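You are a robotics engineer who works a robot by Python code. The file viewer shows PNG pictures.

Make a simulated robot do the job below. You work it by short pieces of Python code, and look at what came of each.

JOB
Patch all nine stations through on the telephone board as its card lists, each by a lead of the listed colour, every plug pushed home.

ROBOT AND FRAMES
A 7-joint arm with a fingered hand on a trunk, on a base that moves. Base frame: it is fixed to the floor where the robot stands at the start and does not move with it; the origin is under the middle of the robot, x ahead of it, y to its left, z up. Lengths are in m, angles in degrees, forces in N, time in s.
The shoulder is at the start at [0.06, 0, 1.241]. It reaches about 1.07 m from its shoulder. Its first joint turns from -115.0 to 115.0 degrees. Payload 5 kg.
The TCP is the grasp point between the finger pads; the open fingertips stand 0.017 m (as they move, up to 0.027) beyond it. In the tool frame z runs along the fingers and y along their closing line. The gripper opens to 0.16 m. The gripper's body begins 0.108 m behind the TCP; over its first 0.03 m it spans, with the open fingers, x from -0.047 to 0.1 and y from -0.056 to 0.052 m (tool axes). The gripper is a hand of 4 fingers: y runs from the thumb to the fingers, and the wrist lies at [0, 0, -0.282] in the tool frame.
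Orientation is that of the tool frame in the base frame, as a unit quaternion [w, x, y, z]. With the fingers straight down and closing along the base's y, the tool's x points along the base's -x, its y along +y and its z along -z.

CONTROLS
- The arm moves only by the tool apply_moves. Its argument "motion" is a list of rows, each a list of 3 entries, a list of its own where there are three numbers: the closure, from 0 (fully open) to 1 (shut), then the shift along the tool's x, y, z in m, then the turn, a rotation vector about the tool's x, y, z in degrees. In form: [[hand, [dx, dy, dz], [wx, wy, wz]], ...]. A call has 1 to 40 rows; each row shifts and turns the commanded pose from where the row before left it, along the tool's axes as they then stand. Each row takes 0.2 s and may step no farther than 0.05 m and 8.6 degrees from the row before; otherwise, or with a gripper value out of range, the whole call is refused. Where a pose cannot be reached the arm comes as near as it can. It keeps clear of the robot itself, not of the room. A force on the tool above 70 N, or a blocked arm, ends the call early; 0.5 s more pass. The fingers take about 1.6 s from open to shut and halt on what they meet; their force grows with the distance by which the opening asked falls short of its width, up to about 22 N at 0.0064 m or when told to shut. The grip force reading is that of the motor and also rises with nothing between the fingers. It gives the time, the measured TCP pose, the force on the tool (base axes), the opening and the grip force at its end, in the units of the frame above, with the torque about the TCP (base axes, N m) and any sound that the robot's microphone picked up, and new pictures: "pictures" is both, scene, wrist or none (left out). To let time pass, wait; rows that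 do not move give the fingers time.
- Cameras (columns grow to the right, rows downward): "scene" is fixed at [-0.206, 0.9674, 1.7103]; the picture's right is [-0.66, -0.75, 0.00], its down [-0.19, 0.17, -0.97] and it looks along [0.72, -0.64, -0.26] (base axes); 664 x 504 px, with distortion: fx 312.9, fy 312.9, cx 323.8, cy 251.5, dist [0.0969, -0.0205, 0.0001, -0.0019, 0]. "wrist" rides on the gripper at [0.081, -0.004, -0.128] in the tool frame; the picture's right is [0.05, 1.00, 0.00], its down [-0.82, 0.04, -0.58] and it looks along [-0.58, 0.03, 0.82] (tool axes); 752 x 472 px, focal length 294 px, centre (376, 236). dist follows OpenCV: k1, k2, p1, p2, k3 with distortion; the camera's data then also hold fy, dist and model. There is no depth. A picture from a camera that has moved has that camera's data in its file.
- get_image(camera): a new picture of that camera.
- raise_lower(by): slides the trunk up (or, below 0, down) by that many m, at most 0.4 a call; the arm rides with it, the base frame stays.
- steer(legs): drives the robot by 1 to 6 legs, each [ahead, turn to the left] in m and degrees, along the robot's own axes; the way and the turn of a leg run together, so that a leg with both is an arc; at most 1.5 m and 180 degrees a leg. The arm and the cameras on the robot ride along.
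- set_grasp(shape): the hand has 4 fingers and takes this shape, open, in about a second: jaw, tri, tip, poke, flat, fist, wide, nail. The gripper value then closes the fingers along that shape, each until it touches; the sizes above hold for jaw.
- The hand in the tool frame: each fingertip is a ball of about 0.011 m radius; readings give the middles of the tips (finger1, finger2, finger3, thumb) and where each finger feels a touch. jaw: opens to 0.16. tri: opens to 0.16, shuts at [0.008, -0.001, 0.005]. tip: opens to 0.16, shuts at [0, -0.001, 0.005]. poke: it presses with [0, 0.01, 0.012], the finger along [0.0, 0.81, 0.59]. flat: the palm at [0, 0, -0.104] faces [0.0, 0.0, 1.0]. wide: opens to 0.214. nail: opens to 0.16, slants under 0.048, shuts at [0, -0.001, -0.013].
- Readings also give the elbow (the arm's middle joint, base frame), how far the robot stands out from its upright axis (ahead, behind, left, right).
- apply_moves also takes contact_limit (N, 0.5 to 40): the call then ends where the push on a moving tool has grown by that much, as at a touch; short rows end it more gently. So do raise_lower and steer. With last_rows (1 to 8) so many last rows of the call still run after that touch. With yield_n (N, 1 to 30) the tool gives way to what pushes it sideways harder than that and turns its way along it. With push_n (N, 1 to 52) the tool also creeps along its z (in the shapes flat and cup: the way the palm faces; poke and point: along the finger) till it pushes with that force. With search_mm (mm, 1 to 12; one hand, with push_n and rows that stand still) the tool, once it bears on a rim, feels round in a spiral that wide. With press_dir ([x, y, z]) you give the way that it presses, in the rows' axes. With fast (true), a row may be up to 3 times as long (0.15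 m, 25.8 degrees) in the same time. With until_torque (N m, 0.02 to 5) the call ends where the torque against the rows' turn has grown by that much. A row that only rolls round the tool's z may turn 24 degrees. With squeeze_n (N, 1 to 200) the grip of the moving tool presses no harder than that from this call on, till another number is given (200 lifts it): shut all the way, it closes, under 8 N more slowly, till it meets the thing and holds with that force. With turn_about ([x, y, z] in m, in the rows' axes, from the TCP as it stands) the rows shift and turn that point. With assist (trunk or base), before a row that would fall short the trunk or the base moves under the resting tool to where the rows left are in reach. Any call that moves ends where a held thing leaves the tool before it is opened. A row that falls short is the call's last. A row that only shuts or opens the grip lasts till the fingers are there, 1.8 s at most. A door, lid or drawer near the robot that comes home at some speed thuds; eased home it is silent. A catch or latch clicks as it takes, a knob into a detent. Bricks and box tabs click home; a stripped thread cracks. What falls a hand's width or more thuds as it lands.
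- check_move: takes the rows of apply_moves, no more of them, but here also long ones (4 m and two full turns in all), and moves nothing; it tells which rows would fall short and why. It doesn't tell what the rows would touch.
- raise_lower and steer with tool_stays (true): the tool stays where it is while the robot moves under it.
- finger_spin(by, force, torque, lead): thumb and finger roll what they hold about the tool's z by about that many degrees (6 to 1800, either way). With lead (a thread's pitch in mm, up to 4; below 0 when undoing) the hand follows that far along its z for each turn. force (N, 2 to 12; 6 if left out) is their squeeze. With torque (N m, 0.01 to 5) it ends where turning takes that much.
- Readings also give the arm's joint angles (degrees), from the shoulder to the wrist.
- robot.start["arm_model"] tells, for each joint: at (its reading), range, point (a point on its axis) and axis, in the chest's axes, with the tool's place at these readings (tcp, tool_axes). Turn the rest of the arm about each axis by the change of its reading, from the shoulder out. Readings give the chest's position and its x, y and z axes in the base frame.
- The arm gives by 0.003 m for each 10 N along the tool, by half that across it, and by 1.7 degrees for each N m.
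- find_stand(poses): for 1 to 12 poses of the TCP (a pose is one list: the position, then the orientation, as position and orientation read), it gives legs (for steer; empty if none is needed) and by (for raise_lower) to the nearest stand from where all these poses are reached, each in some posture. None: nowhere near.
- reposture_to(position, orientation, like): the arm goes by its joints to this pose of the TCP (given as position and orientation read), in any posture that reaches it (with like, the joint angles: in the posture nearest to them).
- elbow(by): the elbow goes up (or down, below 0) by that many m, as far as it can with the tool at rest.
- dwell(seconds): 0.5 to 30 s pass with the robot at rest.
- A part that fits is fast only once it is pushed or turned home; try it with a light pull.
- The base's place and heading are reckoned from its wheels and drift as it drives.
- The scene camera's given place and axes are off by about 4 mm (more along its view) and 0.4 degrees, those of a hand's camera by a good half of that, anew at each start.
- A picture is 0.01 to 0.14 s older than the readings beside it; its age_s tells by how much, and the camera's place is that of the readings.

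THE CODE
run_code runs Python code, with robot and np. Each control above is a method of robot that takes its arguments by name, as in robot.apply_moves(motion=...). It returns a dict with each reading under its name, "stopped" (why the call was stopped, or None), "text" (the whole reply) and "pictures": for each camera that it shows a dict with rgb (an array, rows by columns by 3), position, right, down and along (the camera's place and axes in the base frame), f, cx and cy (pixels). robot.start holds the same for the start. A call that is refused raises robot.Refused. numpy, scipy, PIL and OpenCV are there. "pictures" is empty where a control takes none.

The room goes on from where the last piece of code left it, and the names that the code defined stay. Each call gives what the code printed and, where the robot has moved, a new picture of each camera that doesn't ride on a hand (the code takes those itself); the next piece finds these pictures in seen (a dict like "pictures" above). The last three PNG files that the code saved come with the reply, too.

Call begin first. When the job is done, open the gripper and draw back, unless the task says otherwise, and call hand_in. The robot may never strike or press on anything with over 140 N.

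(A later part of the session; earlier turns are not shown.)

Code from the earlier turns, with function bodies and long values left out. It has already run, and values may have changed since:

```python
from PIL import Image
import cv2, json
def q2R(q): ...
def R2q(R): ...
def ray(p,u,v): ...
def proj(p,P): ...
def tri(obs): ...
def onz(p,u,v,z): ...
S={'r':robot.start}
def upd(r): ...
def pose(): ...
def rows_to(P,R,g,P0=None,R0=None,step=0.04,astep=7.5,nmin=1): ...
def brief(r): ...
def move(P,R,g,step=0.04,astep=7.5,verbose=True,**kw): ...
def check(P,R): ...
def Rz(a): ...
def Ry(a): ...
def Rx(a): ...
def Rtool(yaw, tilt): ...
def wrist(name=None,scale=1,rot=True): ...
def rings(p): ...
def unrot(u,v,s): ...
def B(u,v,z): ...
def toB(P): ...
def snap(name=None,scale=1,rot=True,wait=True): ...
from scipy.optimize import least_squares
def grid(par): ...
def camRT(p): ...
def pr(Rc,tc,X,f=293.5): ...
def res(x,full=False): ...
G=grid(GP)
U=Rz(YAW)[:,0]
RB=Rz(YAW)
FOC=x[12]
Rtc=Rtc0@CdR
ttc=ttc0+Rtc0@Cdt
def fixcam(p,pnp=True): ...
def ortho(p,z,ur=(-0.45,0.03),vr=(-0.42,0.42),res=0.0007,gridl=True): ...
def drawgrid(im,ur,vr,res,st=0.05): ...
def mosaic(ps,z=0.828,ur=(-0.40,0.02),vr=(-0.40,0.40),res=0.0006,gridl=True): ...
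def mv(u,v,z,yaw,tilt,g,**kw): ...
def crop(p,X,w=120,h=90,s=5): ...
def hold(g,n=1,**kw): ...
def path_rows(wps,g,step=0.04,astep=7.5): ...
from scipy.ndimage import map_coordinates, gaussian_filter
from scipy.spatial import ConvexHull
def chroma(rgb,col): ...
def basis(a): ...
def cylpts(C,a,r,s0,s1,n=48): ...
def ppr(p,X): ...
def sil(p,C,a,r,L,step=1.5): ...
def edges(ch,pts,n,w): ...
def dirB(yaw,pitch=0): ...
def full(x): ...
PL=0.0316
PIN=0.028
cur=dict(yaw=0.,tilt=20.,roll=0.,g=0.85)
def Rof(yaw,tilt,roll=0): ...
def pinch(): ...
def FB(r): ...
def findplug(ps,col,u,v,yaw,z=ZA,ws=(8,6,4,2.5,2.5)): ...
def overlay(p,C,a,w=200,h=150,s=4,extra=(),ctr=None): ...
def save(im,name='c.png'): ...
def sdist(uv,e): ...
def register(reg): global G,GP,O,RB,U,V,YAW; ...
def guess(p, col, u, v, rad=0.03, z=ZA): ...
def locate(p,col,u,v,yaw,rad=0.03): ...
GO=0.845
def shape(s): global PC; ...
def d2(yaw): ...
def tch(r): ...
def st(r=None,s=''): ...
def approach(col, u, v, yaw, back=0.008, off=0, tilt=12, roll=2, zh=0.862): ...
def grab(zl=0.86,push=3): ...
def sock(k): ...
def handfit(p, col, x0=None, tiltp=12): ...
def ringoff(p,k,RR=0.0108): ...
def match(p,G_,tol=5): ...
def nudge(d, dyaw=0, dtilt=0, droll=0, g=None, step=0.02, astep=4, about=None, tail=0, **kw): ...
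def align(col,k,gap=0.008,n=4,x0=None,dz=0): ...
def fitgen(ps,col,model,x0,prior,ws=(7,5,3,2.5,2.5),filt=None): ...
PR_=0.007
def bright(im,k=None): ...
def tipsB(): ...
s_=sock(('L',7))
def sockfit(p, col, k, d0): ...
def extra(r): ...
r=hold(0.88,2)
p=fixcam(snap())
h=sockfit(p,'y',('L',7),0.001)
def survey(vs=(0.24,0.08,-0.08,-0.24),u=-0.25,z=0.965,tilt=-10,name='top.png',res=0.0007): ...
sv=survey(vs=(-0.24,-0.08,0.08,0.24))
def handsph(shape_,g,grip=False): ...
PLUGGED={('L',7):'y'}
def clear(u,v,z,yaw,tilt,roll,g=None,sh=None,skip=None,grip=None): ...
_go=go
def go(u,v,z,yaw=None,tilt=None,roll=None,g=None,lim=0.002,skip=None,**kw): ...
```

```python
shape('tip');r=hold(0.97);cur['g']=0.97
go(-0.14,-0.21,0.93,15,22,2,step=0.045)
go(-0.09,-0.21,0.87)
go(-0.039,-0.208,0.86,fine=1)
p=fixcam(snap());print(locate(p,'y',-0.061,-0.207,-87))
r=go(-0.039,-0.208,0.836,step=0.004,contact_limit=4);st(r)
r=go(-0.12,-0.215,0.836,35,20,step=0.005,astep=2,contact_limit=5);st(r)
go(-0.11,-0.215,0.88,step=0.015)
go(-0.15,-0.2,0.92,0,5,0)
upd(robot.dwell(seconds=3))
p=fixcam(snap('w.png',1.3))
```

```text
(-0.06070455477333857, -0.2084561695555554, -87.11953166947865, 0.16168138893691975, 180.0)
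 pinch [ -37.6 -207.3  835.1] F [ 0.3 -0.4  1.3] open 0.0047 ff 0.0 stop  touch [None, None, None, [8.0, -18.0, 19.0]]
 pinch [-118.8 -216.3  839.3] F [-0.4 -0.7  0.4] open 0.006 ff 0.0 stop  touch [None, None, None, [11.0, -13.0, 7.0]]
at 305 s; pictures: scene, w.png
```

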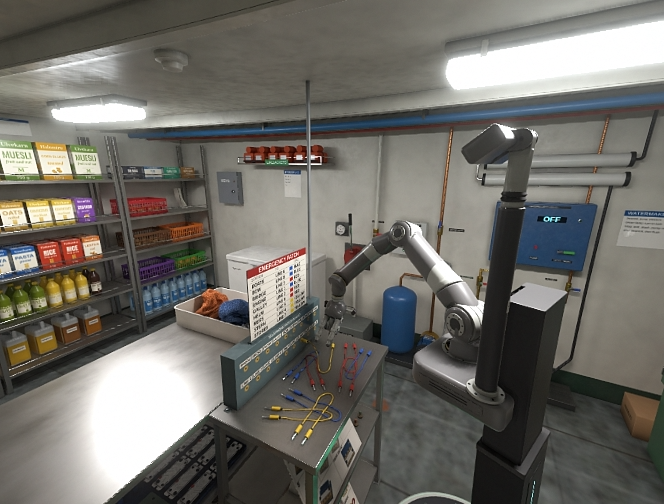

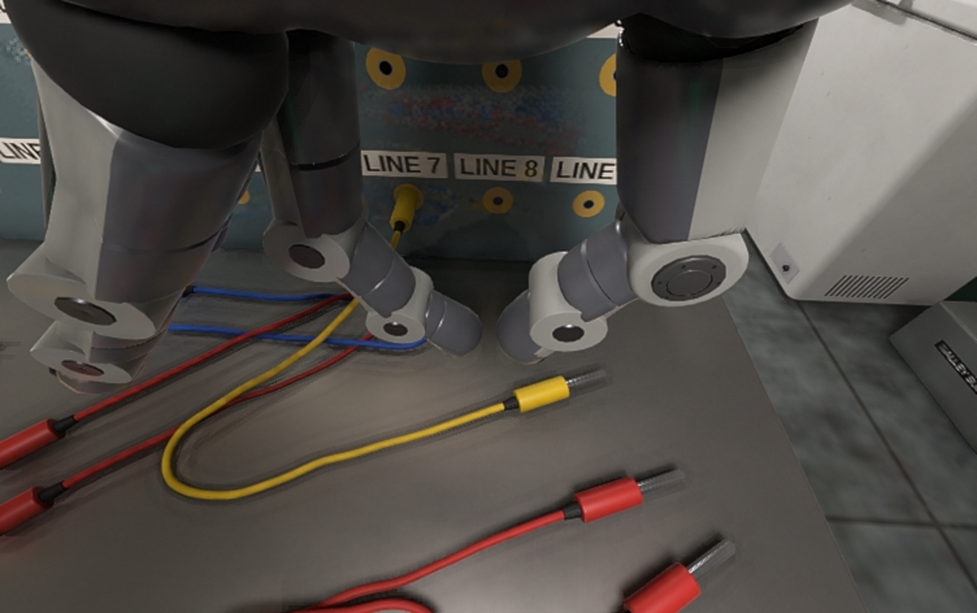

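```python
ZA=0.8275
f=locate(p,'y',-0.135,-0.225,-70);print(f)
go(-0.2,-0.2,0.93,0,0,0);shape('nail');hold(GO);cur['g']=GO
go(-0.2,-0.2,0.93,f[2]-180,0,0)
f=approach('y',*f[:3],back=0.0,off=-180,tilt=0,roll=0)
r=grab(0.862)
go(-0.15,-0.2,0.87)
go(-0.155,-0.10,0.87,-185,astep=5);st()
p=fixcam(snap('w.png',1.3))
```

```text
(-0.12665366931681613, -0.2305509543812205, -67.94911791631105, 0.18015260945267542, 116.0)
seen [ -0.1261  -0.2302 -68.1167   0.2776 134.    ]
aerr 0.2 pinch [-124.6 -230.6  832.1] F [1.4 0.9 2.1] open 0.0246 ff 0.0 stop stopped in row 8: the force on the tool changed by as much a touch [None, [1.0, 17.0, -1.0], None, [0.0, -24.0, -1.0]]
down pinch [-124.6 -230.6  832.1] F [1.4 0.9 2.1] open 0.0246 ff 0.0 stop stopped in row 8: the force on the tool changed by as much a touch [None, [1.0, 17.0, -1.0], None, [0.0, -24.0, -1.0]]
push pinch [-128.8 -231.1  830.9] F [ 0.5 -0.6  2.9] open 0.0249 ff 0.1 stop  touch [None, [0.0, 18.0, -1.0], None, [0.0, -25.0, -2.0]]
shut pinch [-128.8 -230.7  830.8] F [ 0.6 -0.4  3. ] open 0.013 ff 0.1 stop  touch [[27.0, 109.0, -12.0], [-0.0, 10.0, -6.0], None, [0.0, -17.0, -3.0]]
lift pinch [-129.1 -227.9  860.5] F [ 0.2 -0.2 -0.2] open 0.0091 ff 5.0 stop  touch [None, [1.0, 5.0, -10.0], None, [0.0, -8.0, -11.0]]
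 pinch [-156.3  -99.9  870.6] F [-1.4 -0.6 -0.3] open 0.0091 ff 4.5 stop  touch [None, [1.0, 5.0, -10.0], None, [0.0, -8.0, -11.0]]
at 331 s; pictures: scene, w.png
```

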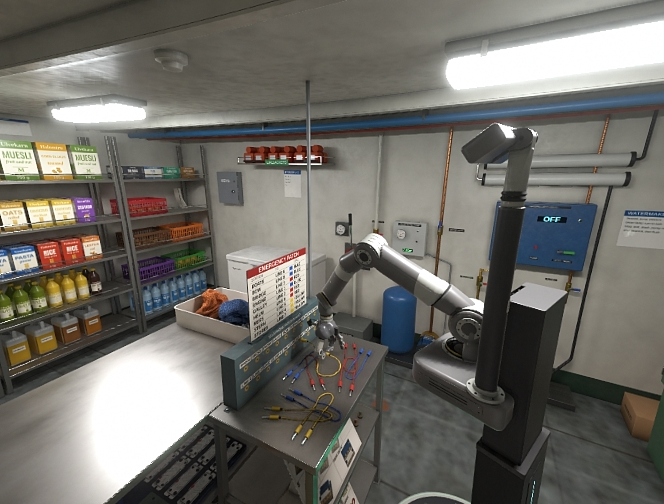

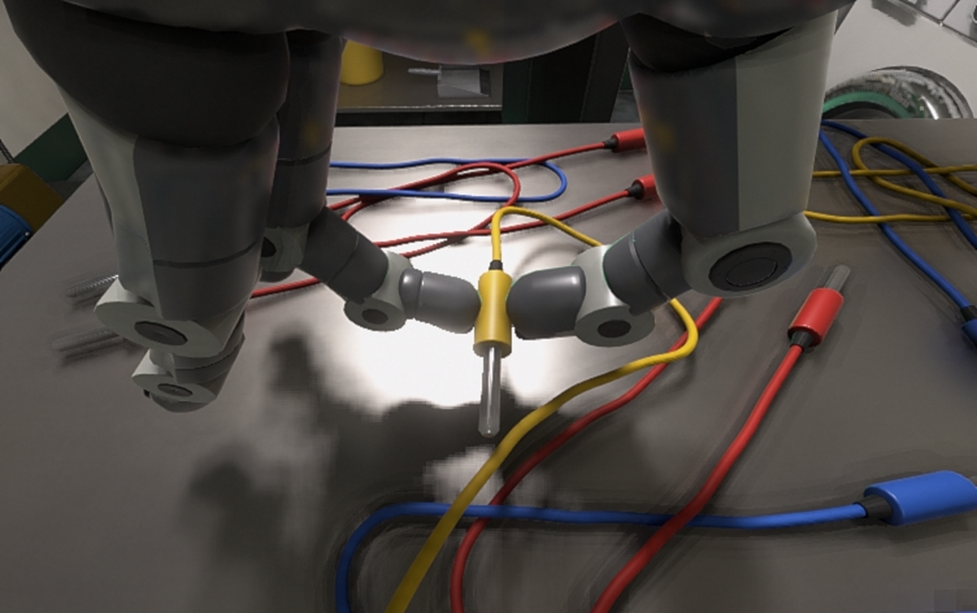

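```python
def setdown(u,v,zup=0.87):
    go(u,v,0.853,step=0.015)
    r=go(u,v,0.834,step=0.004,contact_limit=6);st(r,'set')
    r=hold(GO,2);cur['g']=GO
    u,v,z=pinch();go(u,v,zup,step=0.012)
setdown(-0.175,-0.125)
go(-0.2,-0.2,0.91)
go(-0.195,-0.25,0.90,-71,12,2)
p=fixcam(snap('w.png',1.3))
print(locate(p,'r',-0.185,-0.262,-71),locate(p,'r',-0.222,-0.28,-58))
```

```text
aerr 0.7 pinch [-174.8 -125.6  841.3] F [0.1 0.4 2.8] open 0.0091 ff 5.3 stop stopped in row 6: the force on the tool changed by as much a touch [None, [0.0, 6.0, -10.0], [-30.0, 101.0, 10.0], [-0.0, -8.0, -11.0]]
set pinch [-174.8 -125.6  841.3] F [0.1 0.4 2.8] open 0.0091 ff 5.3 stop stopped in row 6: the force on the tool changed by as much a touch [None, [0.0, 6.0, -10.0], [-30.0, 101.0, 10.0], [-0.0, -8.0, -11.0]]
(-0.18665678420146253, -0.26303816162494154, -67.73797559427088, 0.11522491328552342, 119.0) (-0.22524647152926836, -0.28080596100230426, -61.007024571888174, 0.14789555768934803, 116.0)
at 342 s; pictures: scene, w.png
```

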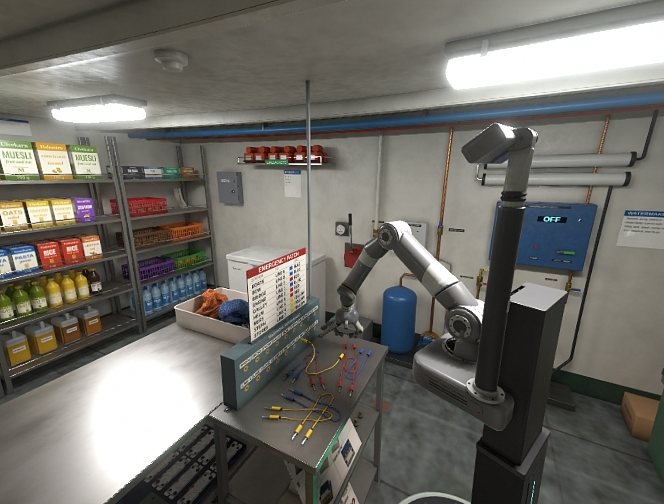

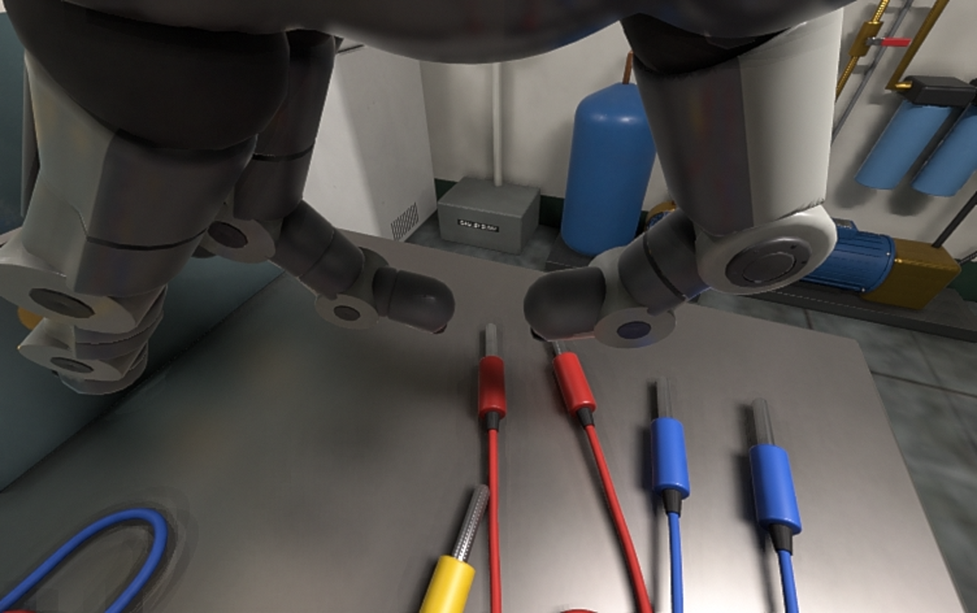

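```python
print('yellow',locate(p,'y',-0.195,-0.18,-85,0.04))
def cage(col,u,v,yaw,shift,off=0,tilt=12,roll=2,zc=0.8405,back=0.0):
    # stand astride the plug, push it sideways by shift (+ = left of the pin)
    q=np.array([u,v])-d2(yaw)*back
    go(*q,0.862,yaw+off,tilt,roll,g=GO,fine=1)
    p=fixcam(snap());f=locate(p,col,u,v,yaw)
    q=np.array(f[:2])-d2(f[2])*back
    go(*q,0.853,f[2]+off,fine=2)
    r=go(*q,zc,step=0.003,contact_limit=3);st(r,'cage')
    z=pinch()[2]+(0.001 if r['stopped'] else 0)
    q2=q+d2(f[2]+90)*(shift+np.sign(shift)*0.005)
    r=go(*q2,max(z,zc),step=0.004,contact_limit=5);st(r,'moved')
    q3=q+d2(f[2]+90)*shift
    go(*q3,0.862,step=0.01)
    return (*(np.array(f[:2])+d2(f[2]+90)*shift),f[2])
f=cage('r',-0.1867,-0.263,-68,0.025)
p=fixcam(snap('w.png',1.3));print(f,locate(p,'r',*f),locate(p,'r',-0.225,-0.281,-61))
```

```text
yellow (-0.2032181031400706, -0.17974405023027604, -86.98019114701829, 0.0760174297961953, 92.0)
aerr 0.5 pinch [-186.7 -265.5  842.3] F [-0.5 -0.2  0.7] open 0.0247 ff 0.1 stop stopped in row 5: the force on the tool changed by as much a touch [None, None, None, [2.0, -43.0, -5.0]]
cage pinch [-186.7 -265.5  842.3] F [-0.5 -0.2  0.7] open 0.0247 ff 0.1 stop stopped in row 5: the force on the tool changed by as much a touch [None, None, None, [2.0, -43.0, -5.0]]
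moved pinch [-156.2 -251.8  842.9] F [-0.  -0.1 -0.5] open 0.0247 ff 0.1 stop  touch []
(np.float64(-0.1626823605730479), np.float64(-0.25347127827421057), -67.71243991724087) (-0.1691499550184232, -0.25169986948732026, -40.917296369481925, 0.13820581309130375, 148.0) (-0.22307270661488648, -0.2678669404817092, -93.2215402739247, 0.38540418434951107, 34.0)
at 351 s; pictures: scene, w.png
```

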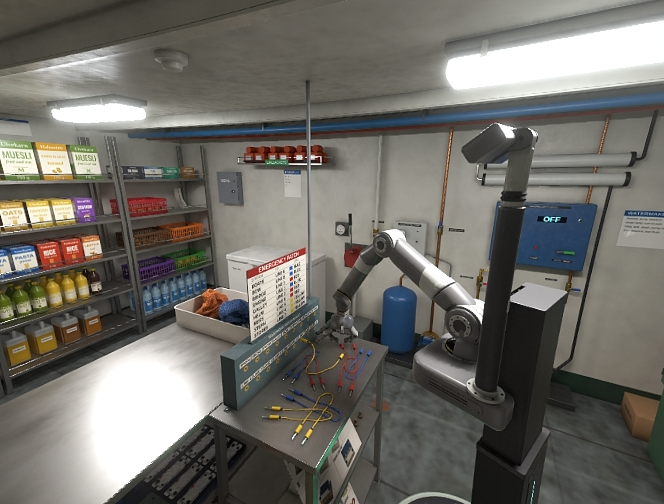

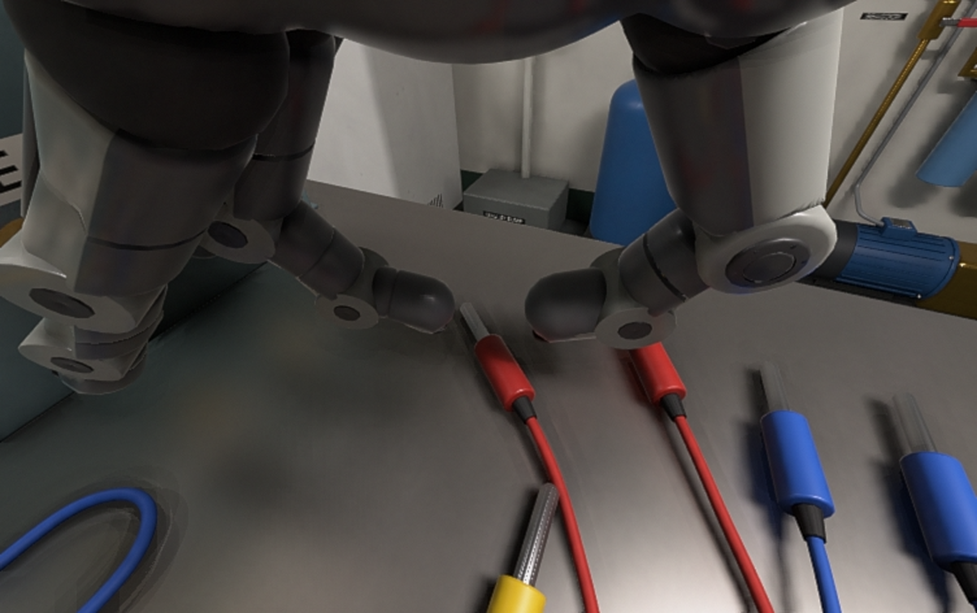

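```python
f=approach('r',-0.169,-0.2517,-41)
r=grab(0.865,push=4)
r=hold(1.0,3,squeeze_n=10);st(r)
go(-0.15,-0.26,0.90,0,12,12,astep=5)
p=fixcam(snap('w.png',1.3));h=handfit(p,'r');print(h['x'],h['md'],h['n'],S['dil'])
s_=sock(('L',9))
for gr,g_ in ((True,1.0),(False,0.87)): print(clear(-0.041,s_[1],s_[2]+0.004,0,12,12,g_,grip=gr))
print(clear(-0.040,s_[1],s_[2],3,18,12,0.96))
```

```text
seen [ -0.1697  -0.2508 -40.6176   0.3579 136.    ]
aerr 0.2 pinch [-177.6 -244.7  832. ] F [0.6 1.  1.6] open 0.0247 ff 0.1 stop stopped in row 7: the force on the tool changed by as much a touch [None, None, None, [8.0, -16.0, -2.0]]
down pinch [-177.6 -244.7  832. ] F [0.6 1.  1.6] open 0.0247 ff 0.1 stop stopped in row 7: the force on the tool changed by as much a touch [None, None, None, [8.0, -16.0, -2.0]]
push pinch [-176.7 -244.9  832.3] F [-0.1 -0.6  2.4] open 0.0254 ff 0.1 stop  touch [None, None, None, [8.0, -20.0, -4.0]]
shut pinch [-176.3 -244.4  831.9] F [0.8 2.1 3.9] open 0.008 ff 5.0 stop  touch [[32.0, 118.0, -0.0], [1.0, 4.0, -10.0], None, [1.0, -9.0, -10.0]]
lift pinch [-176.6 -244.1  864.4] F [-0.2  0.1 -0.2] open 0.0079 ff 5.1 stop  touch [None, [2.0, 4.0, -10.0], None, [2.0, -10.0, -10.0]]
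 pinch [-176.3 -244.   864.1] F [ 0.1  0.2 -0.1] open 0.0063 ff 10.1 stop  touch [None, [2.0, 4.0, -10.0], None, [1.0, -9.0, -9.0]]
[ 8.1205 -2.8725 -8.4932 -1.4984 13.3991] 0.0683127834348023 53 -1.0267970446051355
{'board': np.float64(-0.0031), 'bp': 3, 'table': np.float64(0.0497), 'tp': 4, 'plug': np.float64(0.0194), 'pk': ('L', 7), 'pp': np.float64(3.0)}
{'board': np.float64(0.0011), 'bp': 3, 'table': np.float64(0.0476), 'tp': 4, 'plug': np.float64(0.0216), 'pk': ('L', 7), 'pp': np.float64(3.0)}
{'board': np.float64(0.0074), 'bp': 3, 'table': np.float64(0.045), 'tp': 4, 'plug': np.float64(0.0204), 'pk': ('L', 7), 'pp': np.float64(3.0)}
at 366 s; pictures: scene, w.png
```

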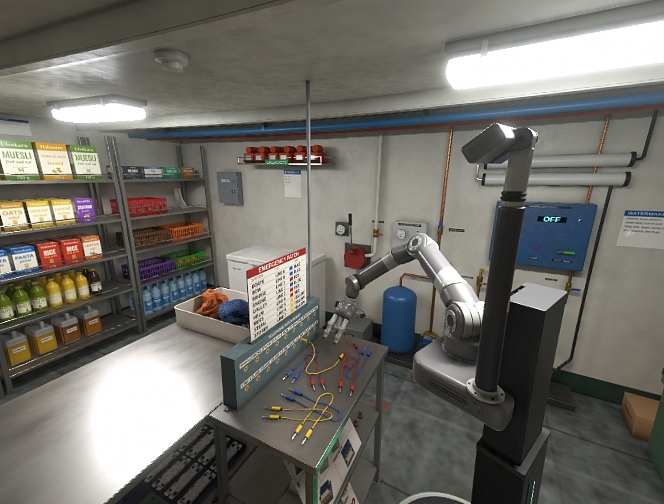

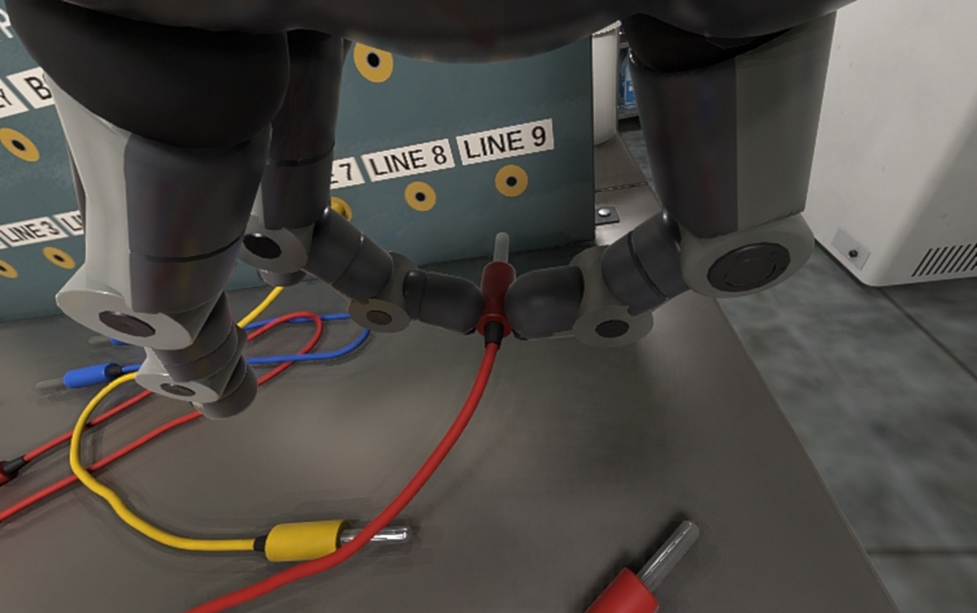

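```python
def align(col,k,gap=0.008,n=4,x0=None,dz=0,tol=0.0007):
    s_=sock(k)
    for i in range(n):
        p=fixcam(snap());h=handfit(p,col,x0,cur['tilt'] if x0 is None else x0[4]);x0=h['x']
        a=RB.T@h['a'];ya=np.degrees(np.arctan2(a[1],a[0]));pi=np.degrees(np.arcsin(a[2]));e=s_+[-gap,0,dz]-toB(h['tip'])
        print('fit',h['x'].round(1),'md %.2f n %d dil %.2f rings %d'%(h['md'],h['n'],S['dil'],p['n']),'err',(e*1e3).round(1),'yaw %.1f pitch %.1f'%(ya,pi))
        if (np.abs(e[1:]).max()<tol and abs(e[0])<0.003 and abs(ya)<1.5 and abs(pi)<2) or i==n-1: break
        c,al=h['loc']
        nudge(e,-ya if abs(ya)>1 else 0,-pi if abs(pi)>1.5 else 0,about=c+al*(PL/2+PIN))
    h['e']=e
    return p,h
def showfit(p,h,k,name='c.png'):
    a=bright(overlay(p,h['C'],h['a'],80,100,6,extra=[G[k]],ctr=h['C']+h['a']*0.02))
    b=bright(crop(p,h['C']+h['a']*0.02,80,100,6));save(np.hstack([a,b]),name)
go(-0.078,s_[1],s_[2]+0.004,step=0.02,fine=1);st()
p,h=align('r',('L',9));showfit(p,h,('L',9))
```

```text
pinch [ -77.3 -262.7  884.4] F [-0.4  0.4 -0.5] open 0.0062 ff 9.8 stop  touch [None, [1.0, 4.0, -10.0], None, [1.0, -9.0, -10.0]]
fit [ 8.5 -2.9 -8.5 -0.6 16.2] md 0.21 n 49 dil 0.07 rings 2 err [15.8 -0.4  3.4] yaw 0.4 pitch -4.1
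fit [ 8.1 -2.9 -8.5 -1.3 13.6] md 0.07 n 51 dil -0.83 rings 0 err [ 2.3  0.6 -1.4] yaw -1.7 pitch 1.9
fit [ 8.8 -3.  -8.5 -1.4 16.8] md 0.12 n 49 dil 0.24 rings 0 err [-2.4  0.1  1.5] yaw 0.7 pitch -2.9
fit [ 8.5 -3.  -8.5 -1.4 15.8] md 0.11 n 50 dil -0.24 rings 2 err [ 0.1 -0.3  0.6] yaw 0.0 pitch 1.2
at 372 s; pictures: scene, c.png
```

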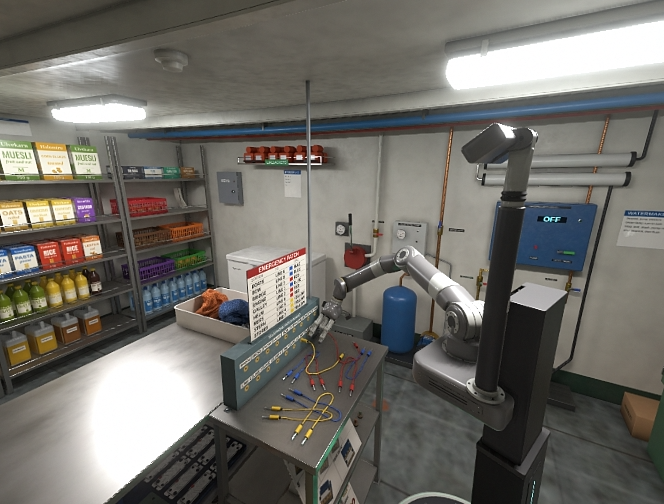

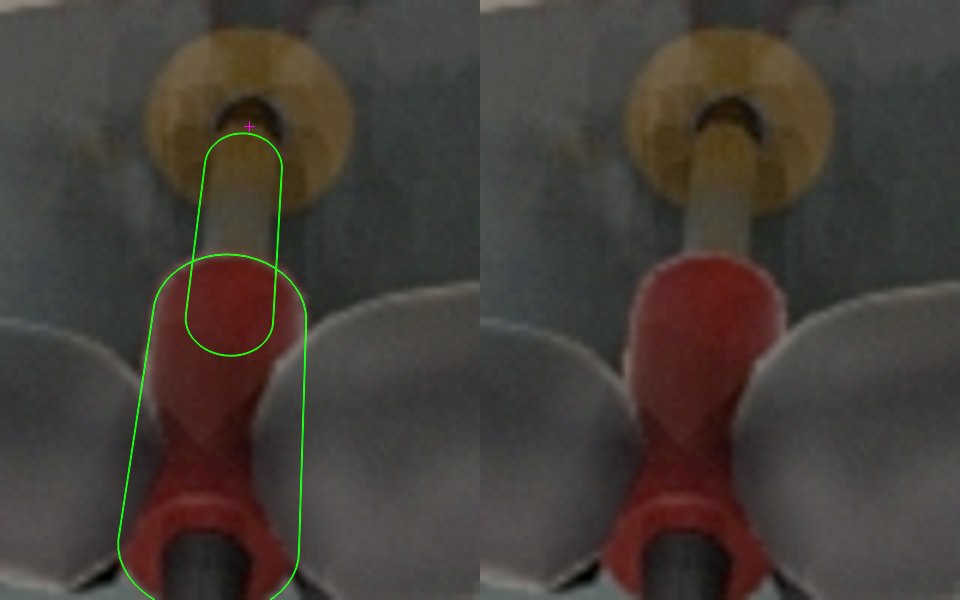

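```python
RP=0.0032
def pinpts(C,a,L=None):
    L=PIN if L is None else L
    return np.vstack([cylpts(C,a,RP*np.cos(t),PL/2,PL/2+L-RP+RP*np.sin(t),24) for t in np.linspace(0,np.pi/2,6)])
def overlay(p,C,a,w=200,h=150,s=4,extra=(),ctr=None):
    uv=ppr(p,C if ctr is None else ctr)[0];x0=int(uv[0]-w/2);y0=int(uv[1]-h/2)
    im=np.array(Image.fromarray(p['rgb']).crop((x0,y0,x0+w,y0+h)).resize((w*s,h*s),Image.BICUBIC))
    def T(q): return ((q-[x0,y0]+0.5)*s-0.5)
    for X in (cylpts(C,a,PR_,-PL/2,PL/2),pinpts(C,a)):
        q=ppr(p,X);q=T(q[ConvexHull(q).vertices])
        cv2.polylines(im,[np.round(q*8).astype(np.int32)],True,(0,200,0),1,cv2.LINE_AA,3)
    for X in extra:
        q=T(ppr(p,X))[0];cv2.drawMarker(im,(int(round(q[0])),int(round(q[1]))),(255,0,255),cv2.MARKER_CROSS,10,1)
    return im[::-1,::-1]
def hullsamp(uv,step=1.0):
    h=uv[ConvexHull(uv).vertices]
    seg=np.roll(h,-1,0)-h;ln=np.linalg.norm(seg,axis=1);cum=np.r_[0,np.cumsum(ln)]
    s=np.arange(0,cum[-1],step);i=np.searchsorted(cum,s,side='right')-1
    return h[i]+seg[i]*((s-cum[i])/ln[i])[:,None],np.c_[seg[i,1],-seg[i,0]]/ln[i][:,None]
def rgbedges(p,pts,n,w,thr=4):
    t=np.arange(-w-0.5,w+0.51,0.25);Q=pts[:,None,:]+t[None,:,None]*n[:,None,:]
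    pf=np.stack([map_coordinates(p['rgb'][...,c].astype(np.float32),[Q[...,1],Q[...,0]],order=1,mode='nearest') for c in range(3)],-1)
    gr=np.linalg.norm(pf[:,4:]-pf[:,:-4],axis=2);tt=t[2:-2];k=gr.argmax(1);gm=gr.max(1)
    wt=np.clip(gr-0.6*gm[:,None],0,None)*(np.abs(tt[None]-tt[k][:,None])<1.1)
    te=(wt*tt).sum(1)/(wt.sum(1)+1e-9)
    return pts+te[:,None]*n,(gm>thr)&(k>0)&(k<len(tt)-1)
def handloc(x):
    a=np.array([-np.cos(np.radians(x[4]))*np.cos(np.radians(x[3])),np.sin(np.radians(x[3])),np.sin(np.radians(x[4]))*np.cos(np.radians(x[3]))])
    return np.array([0,x[1],x[2]])/1e3+a*x[0]/1e3,a
def camT(X): return pr(Rtc,ttc,X,FOC)
def refine(ps,x0,pitch0,usepin=True):
    x=np.array(x0,float);pri=np.array([8,-2.7,-8.5,-1,pitch0]);sg=np.array([10,2,0.5,8,4])
    for w in (2.5,2,1.5):
        c,a=handloc(x);pb,nb=hullsamp(camT(cylpts(c,a,PR_,-PL/2,PL/2)));pp,npn=hullsamp(camT(pinpts(c,a)),0.7)
        okp=sdist(camT(cylpts(c,a,PR_,-PL/2,PL/2)),pp)>2.5
        okb=np.ones(len(pb),bool)
        for t,rr in ((ps[0]['tips'][1],0.0115),(ps[0]['tips'][3],0.0135)):
            t=np.array(t);okb&=np.linalg.norm(pb-camT(t)[0],axis=1)>rr*FOC/((t-ttc)@Rtc[:,2])+1
        okb&=np.linalg.norm(pb-camT(c-a*(PL/2+0.006))[0],axis=1)>9
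        EB=[];EP=[]
        for p in ps:
            e,ok=rgbedges(p,pb[okb],nb[okb],w,8);EB.append(e[ok])
            e,ok=rgbedges(p,pp[okp],npn[okp],w+0.5,4);EP.append(e[ok])
        EB=np.vstack(EB);EP=np.vstack(EP)
        def f(x):
            c,a=handloc(x)
            return np.r_[sdist(camT(cylpts(c,a,PR_,-PL/2,PL/2)),EB)/0.4,sdist(camT(pinpts(c,a)),EP)/0.4*usepin,(x-pri)/sg*3*np.sqrt(len(ps))]
        so=least_squares(f,x,loss='cauchy');x=so.x
    return x,np.median(np.abs(so.fun[:len(EB)]))*0.4,np.median(np.abs(so.fun[len(EB):len(EB)+len(EP)]))*0.4,len(EB),len(EP)
def hfrom(p,x):
    Rc,tc=camRT(p);Rt=Rc@Rtc.T;Pt=tc-Rt@ttc;c,a=handloc(x)
    C=Pt+Rt@c;A=Rt@a;return dict(x=x,C=C,a=A,loc=(c,a),tip=C+A*(PL/2+PIN))
for up in (0,1):
    for p0 in (12,14,16):
        x0=h['x'].copy();x0[4]=p0;x0[0]=8.5+(p0-15.8)*0.25
        print(up,p0,refine([p],x0,13,up))
xr=refine([p],np.r_[8,h['x'][1:4],13.5],13)[0];h2=hfrom(p,xr);print(cur,(toB(h2['tip'])-s_)*1e3);showfit(p,h2,('L',9))
```

```text
0 12 (array([ 8.9011, -2.9685, -8.5055, -1.32  , 14.886 ]), np.float64(0.15931991243318677), np.float64(0.0), 48, 42)
0 14 (array([ 8.8998, -2.9697, -8.506 , -1.3209, 14.9023]), np.float64(0.16986546236955746), np.float64(0.0), 48, 42)
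0 16 (array([ 8.906 , -2.9659, -8.5059, -1.3224, 14.8619]), np.float64(0.15699015275431805), np.float64(0.0), 47, 41)
1 12 (array([12.0548, -2.6014, -3.5846, -1.9024,  9.6526]), np.float64(0.2938858881584565), np.float64(0.11482438888100432), 51, 64)
1 14 (array([ 8.9122, -2.9143, -8.4441, -1.523 , 14.432 ]), np.float64(0.13558140219097936), np.float64(0.15071359987280175), 48, 45)
1 16 (array([ 8.9109, -2.9021, -8.4526, -1.5358, 14.5373]), np.float64(0.14384873658099195), np.float64(0.15476580309928067), 47, 44)
{'yaw': np.float64(1.7323043142167946), 'tilt': np.float64(17.13104070034179), 'roll': np.float64(12.0), 'g': 1.0} [-3.5786  0.0059  0.697 ]
at 372 s; pictures: c.png
```

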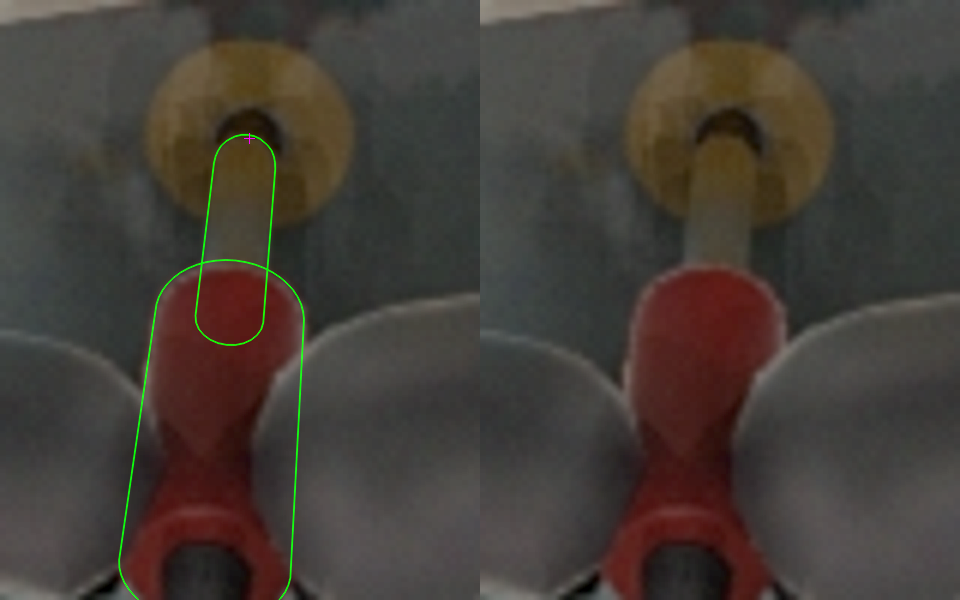

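```python
ZAX=-8.2
def refine(ps,x0,pitch0,usepin=True):
    ex=lambda y:np.array([y[0],y[1],ZAX,y[2],y[3]])
    y=np.array(x0,float)[[0,1,3,4]];pri=np.array([8,-2.7,-1,pitch0]);sg=np.array([10,2,8,5])
    for w in (2.5,2,1.5):
        c,a=handloc(ex(y));pb,nb=hullsamp(camT(cylpts(c,a,PR_,-PL/2,PL/2)));pp,npn=hullsamp(camT(pinpts(c,a)),0.7)
        okp=sdist(camT(cylpts(c,a,PR_,-PL/2,PL/2)),pp)>2.5
        okb=np.ones(len(pb),bool)
        for t,rr in ((ps[0]['tips'][1],0.0115),(ps[0]['tips'][3],0.0135)):
            t=np.array(t);okb&=np.linalg.norm(pb-camT(t)[0],axis=1)>rr*FOC/((t-ttc)@Rtc[:,2])+1
        okb&=np.linalg.norm(pb-camT(c-a*(PL/2+0.006))[0],axis=1)>9
        EB=[];EP=[]
        for p in ps:
            e,ok=rgbedges(p,pb[okb],nb[okb],w,8);EB.append(e[ok])
            e,ok=rgbedges(p,pp[okp],npn[okp],w,4);EP.append(e[ok])
        EB=np.vstack(EB);EP=np.vstack(EP)
        def f(y):
            c,a=handloc(ex(y))
            return np.r_[sdist(camT(cylpts(c,a,PR_,-PL/2,PL/2)),EB)/0.4,sdist(camT(pinpts(c,a)),EP)/0.4*usepin,(y-pri)/sg*2]
        so=least_squares(f,y,loss='cauchy');y=so.x
    return ex(y),np.median(np.abs(so.fun[:len(EB)]))*0.4,np.median(np.abs(so.fun[len(EB):len(EB)+len(EP)]))*0.4,len(EB),len(EP)
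def align(col,k,gap=0.008,n=4,x0=None,dz=0,tol=0.0007,pitch0=13):
    s_=sock(k);ps=[]
    for i in range(n):
        p=fixcam(snap());ps.append(p)
        if x0 is None: x0=handfit(p,col,None,pitch0)['x']
        x0,m1,m2,n1,n2=refine(ps[-2:],x0,pitch0);h=hfrom(p,x0)
        a=RB.T@h['a'];ya=np.degrees(np.arctan2(a[1],a[0]));pi=np.degrees(np.arcsin(a[2]));e=s_+[-gap,0,dz]-toB(h['tip'])
        print('fit',x0.round(1),'md %.2f %.2f n %d %d rings %d'%(m1,m2,n1,n2,p['n']),'err',(e*1e3).round(1),'yaw %.1f pitch %.1f'%(ya,pi))
        if (np.abs(e[1:]).max()<tol and abs(e[0])<0.003 and abs(ya)<1.5 and abs(pi)<2) or i==n-1: break
        c,al=h['loc']
        nudge(e,-ya if abs(ya)>1 else 0,-pi if abs(pi)>1.2 else 0,about=c+al*(PL/2+PIN))
    h['e']=e
    return p,h
def stage1(h,gap=0.008):
    # advance until the idle finger is about to reach the board
    u0=pinch()[0];tipu=-gap-h['e'][0];d=min(-0.0405-u0,0.012-tipu)
    r=nudge([d,h['e'][1]*0.5,h['e'][2]*0.5],step=0.002,tail=3,contact_limit=6)
    dep=tipu+pinch()[0]-u0;st(r,'stage1 depth %.1f'%(dep*1e3));return dep,r
p,h=align('r',('L',9),x0=np.array([8.9,-2.9,ZAX,-1.5,14.4]))
dep,r=stage1(h)
p=fixcam(snap());h2=hfrom(p,h['x']);showfit(p,h2,('L',9));print((toB(h2['tip'])-s_)*1e3)
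```

```text
fit [ 9.  -2.9 -8.2 -1.6 14.1] md 0.17 0.17 n 47 43 rings 2 err [-0.4  0.  -0.7] yaw -0.6 pitch 2.8
fit [ 8.8 -2.7 -8.2 -1.8 14. ] md 0.21 0.17 n 95 89 rings 2 err [-0.2 -0.1 -0.6] yaw -0.2 pitch -0.1
stage1 depth 10.4 pinch [ -44.6 -266.1  883.5] F [-4.7  1.1  1.7] open 0.0058 ff 10.1 stop  touch [None, [-2.0, 6.0, -5.0], None, [-3.0, -8.0, -6.0]]
[ 9.5145 -2.2983  0.1989]
at 377 s; pictures: scene, c.png
```

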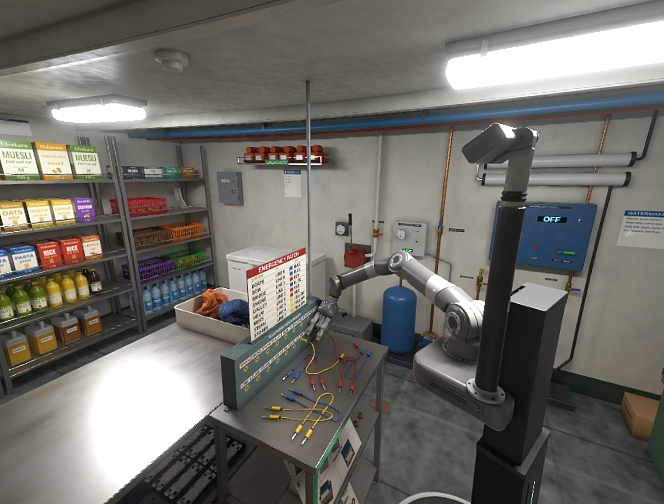

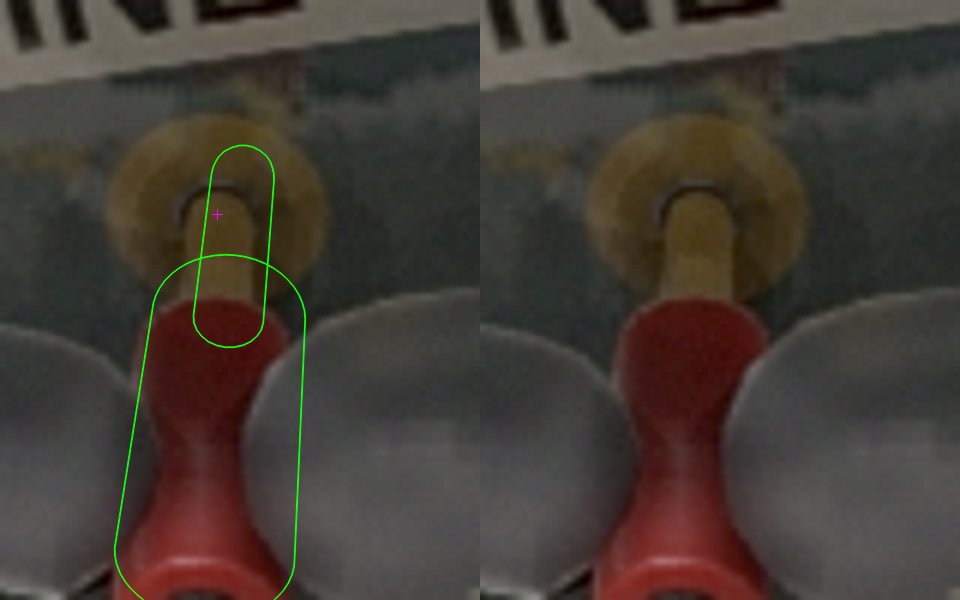

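```python
def sockfit(p,col,k,d0,sp=0.7):
    def model(x):
        a=dirB(x[1],x[2]);return G[k]-a*(x[0]/1e3+PL/2),a,PR_,PL
    pri=np.array([d0*1e3,0,0]);Rc,tc=camRT(p);Rt=Rc@Rtc.T;Pt=tc-Rt@ttc
    def filt(p,pts,n):
        ok=np.ones(len(pts),bool)
        for t,rr in ((p['tips'][1],0.0125),(p['tips'][3],0.0145)):
            X=Pt+Rt@np.array(t);uv=ppr(p,X)[0];rad=rr*p['f']/((X-tc)@Rc[:,2])
            ok&=np.linalg.norm(pts-uv,axis=1)>rad+1
        if col=='y':
            uv=ppr(p,G[k])[0];ok&=np.linalg.norm(pts-uv,axis=1)>0.0115*p['f']/((G[k]-tc)@Rc[:,2])+1
        return ok
    x,md,n,dat=fitgen([p],col,model,pri,lambda x:(x-pri)/np.array([10,2,sp]),ws=(8,6,4,2.5,2.5),filt=filt)
    C,a,_,_=model(x);return dict(x=x,md=md,n=n,C=C,a=a)
for sp in (0.7,5):
    hs=sockfit(p,'r',('L',9),0.02,sp);print(hs['x'],hs['md'],hs['n'])
st();print(tipsB().round(1))
save(bright(overlay(p,hs['C'],hs['a'],120,130,5,extra=[G[('L',9)]])))
```

```text
[24.1058  1.974  -0.0322] 0.12750268030184453 53
[24.2823  2.0239 -0.2543] 0.13598288232439615 53
 pinch [ -44.6 -266.1  883.5] F [-4.8  0.6  1.3] open 0.0058 ff 10.4 stop  touch [None, [-2.0, 5.0, -5.0], None, [-3.0, -8.0, -6.0]]
[[ -71.6 -167.2  878.2]
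 [ -44.5 -252.3  884.7]
 [ -13.5 -169.1  893.8]
 [ -44.5 -281.4  881. ]]
at 377 s; pictures: c.png
```

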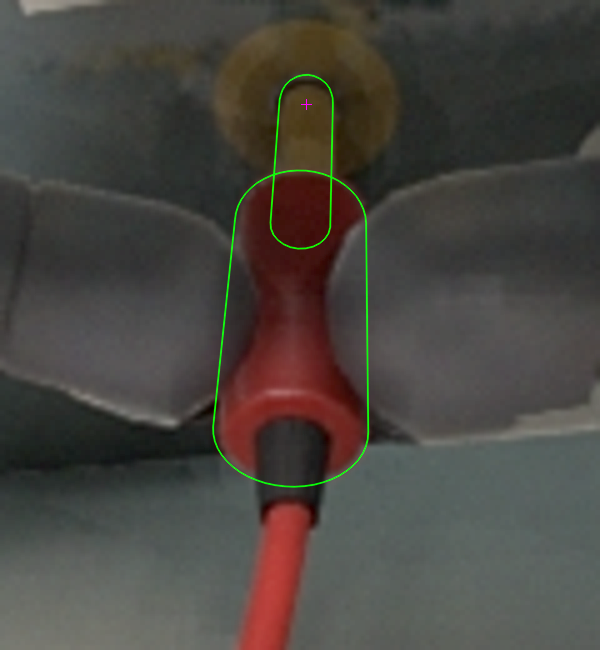

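```python
r=nudge([-0.0015,0.002,0],tail=2);st(r)
r=hold(1.0,4,squeeze_n=20);st(r)
r=nudge([0,0,0],dyaw=4,astep=1.5,tail=2);st(r);print(tipsB()[2].round(1))
for i in range(4):
    r=nudge([0.002,0,0],tail=3,contact_limit=10);st(r)
    if r['stopped'] or FB(r)[0]<-8: break
p=fixcam(snap());hs=sockfit(p,'r',('L',9),0.02);print(hs['x'],hs['md'],hs['n'],tipsB()[2].round(1))
save(bright(overlay(p,hs['C'],hs['a'],120,130,4,extra=[G[('L',9)]])))
```

```text
pinch [ -44.5 -264.2  884.6] F [-2.9 -1.3  0.9] open 0.0054 ff 10.3 stop  touch [None, [-1.0, 4.0, -6.0], None, [-5.0, -8.0, -5.0]]
 pinch [ -44.5 -264.1  884.7] F [-3.1 -1.5  0.6] open 0.0042 ff 20.3 stop  touch [None, [-3.0, 3.0, -4.0], None, [-5.0, -10.0, -4.0]]
 pinch [ -46.1 -265.2  884.1] F [-2.2 -3.7  0.8] open 0.0038 ff 20.3 stop  touch [None, [-2.0, 4.0, -5.0], None, [-6.0, -9.0, -3.0]]
[ -21.  -166.4  894. ]
 pinch [ -46.  -265.3  884. ] F [-5.  -3.4  0. ] open 0.0038 ff 20.0 stop  touch [None, [-1.0, 4.0, -5.0], None, [-6.0, -9.0, -2.0]]
 pinch [ -43.9 -264.7  884.3] F [-9.4 -3.2  0.1] open 0.0037 ff 20.1 stop  touch [None, [-1.0, 4.0, -5.0], None, [-6.0, -9.0, -3.0]]
[25.491   1.6653  0.0271] 0.07999177277987879 54 [ -18.8 -165.8  894.1]
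at 382 s; pictures: scene, c.png
```

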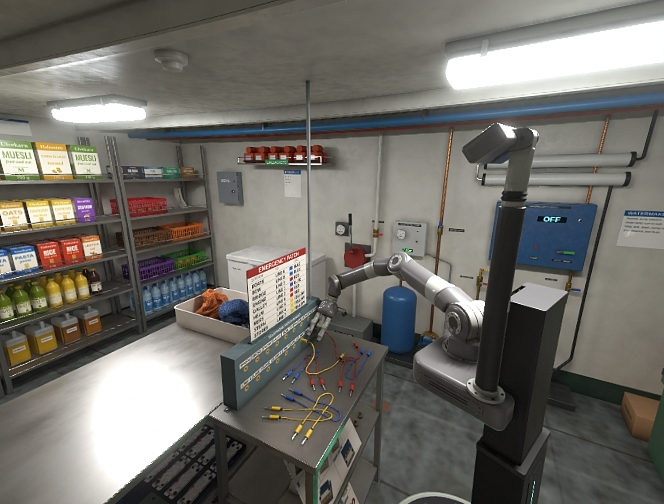

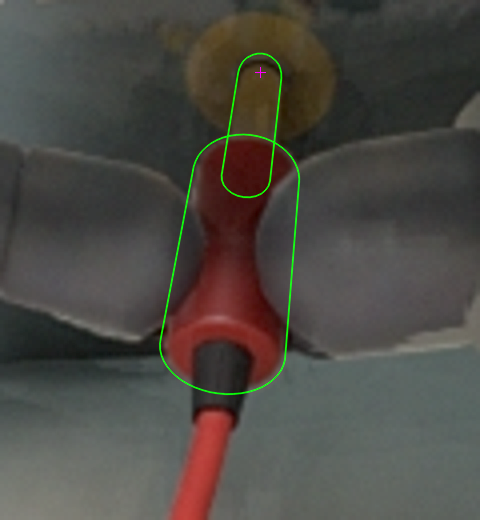

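```python
r=nudge([-0.003,-0.001,0],dyaw=-2,tail=3);st(r)
for i in range(2):
    r=nudge([0,0,0.002],tail=3);st(r)
for i in range(3):
    r=nudge([0.002,0,0],tail=3,contact_limit=10);st(r)
    if r['stopped'] or FB(r)[0]<-8: break
p=fixcam(snap());hs=sockfit(p,'r',('L',9),0.02);print(hs['x'],hs['md'],hs['n'],tipsB()[2].round(1))
save(bright(overlay(p,hs['C'],hs['a'],120,130,4,extra=[G[('L',9)]])))
```

```text
pinch [ -44.1 -264.2  884.7] F [-2.3 -1.4 -0. ] open 0.0034 ff 20.1 stop  touch [None, [-1.0, 5.0, -6.0], None, [-6.0, -9.0, -3.0]]
 pinch [ -45.  -265.1  885.4] F [-2.  -2.3 -1.3] open 0.0026 ff 20.0 stop  touch [None, [-1.0, 4.0, -4.0], None, [-5.0, -9.0, -2.0]]
 pinch [ -44.6 -263.   887.6] F [-1.5 -2.5 -2. ] open 0.0022 ff 20.3 stop  touch [None, [1.0, 4.0, -5.0], None, [-6.0, -9.0, -3.0]]
 pinch [ -41.6 -265.1  888.8] F [-2.9 -2.1 -2.4] open 0.0022 ff 20.1 stop  touch [None, [0.0, 4.0, -6.0], None, [-5.0, -11.0, -3.0]]
 pinch [ -42.3 -263.8  887.1] F [-5.7 -1.9 -1.4] open 0.0023 ff 20.1 stop  touch [None, [0.0, 4.0, -5.0], None, [-5.0, -10.0, -3.0]]
 pinch [ -39.9 -265.1  887.2] F [-5.9 -3.4 -0.6] open 0.0023 ff 19.6 stop  touch [None, [-0.0, 4.0, -5.0], None, [-6.0, -10.0, -3.0]]
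[18.633   1.3136 -0.418 ] 0.4305692111702528 51 [ -12.2 -167.   897.2]
at 388 s; pictures: scene, c.png
```

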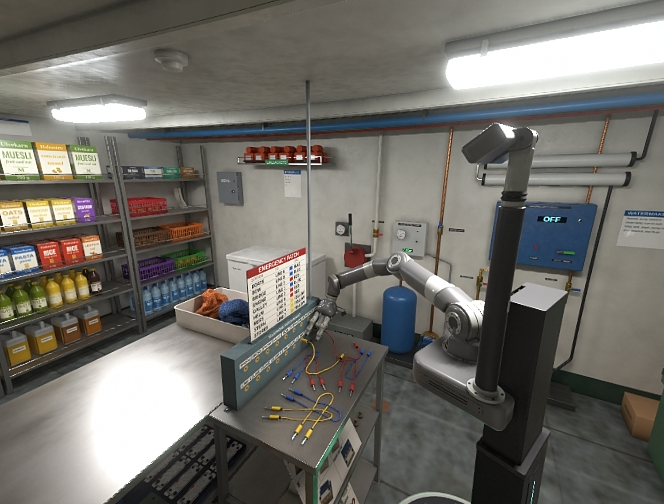

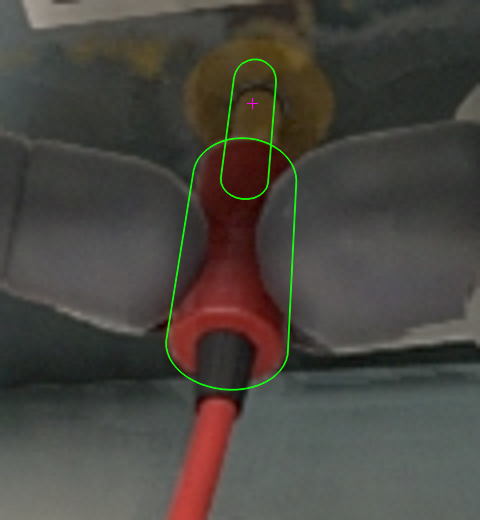

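```python
def release(k,col,roll=0,yaw=3,d0=0.018):
    s_=sock(k)
    r=hold(0.88,2,squeeze_n=200);cur['g']=0.88;st(r,'open')
    go(-0.061,s_[1]-0.001,s_[2]+0.0003,yaw,18,roll,step=0.005,astep=2,fine=2,skip=k,lim=-0.002)
    p=fixcam(snap());hs=sockfit(p,col,k,d0);print('standing',hs['x'].round(1),round(hs['md'],2),hs['n'],'corr',(p['corr']*1e3).round(1));st()
    return p,hs
def home(k,gap,fmax=24,g=0.962):
    s_=sock(k);heard=[]
    u0=-(gap+PL+0.0095)
    if abs(u0-pinch()[0])>0.0015: nudge([u0-pinch()[0],0,0])
    r=hold(g,2);cur['g']=g;log=[]
    for i in range(24):
        r=nudge([0.002,0,0],tail=2,contact_limit=15);F=FB(r);q=pinch()
        log.append('%.1f:%.0f,%.0f,%.0f%s'%(q[0]*1e3,-F[0],F[1],F[2],' '+str(r['heard']) if 'heard' in r else ''))
        if 'heard' in r: heard.append(r['heard'])
        if r['stopped']: log.append(r['stopped'][:70]);break
        if -F[0]>fmax or (heard and -F[0]>17 and q[0]>-0.043): break
        if q[0]>-0.033: break
    print(' | '.join(log));st(r);print('f3',tipsB()[2].round(1))
    return heard,r
p,hs=release(('L',9),'r',roll=12)
save(bright(overlay(p,hs['C'],hs['a'],120,130,4,extra=[G[('L',9)]])))
```

```text
open pinch [ -40.  -265.4  887. ] F [-0.2 -0.1  0.4] open 0.0189 ff 0.1 stop  touch []
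standing [21.3  1.2 -3. ] 0.16 98 corr [-0.5  0.4  0.9]
 pinch [ -60.7 -263.1  880.2] F [-0.3  0.  -0.2] open 0.0189 ff 0.2 stop  touch []
at 394 s; pictures: scene, c.png
```

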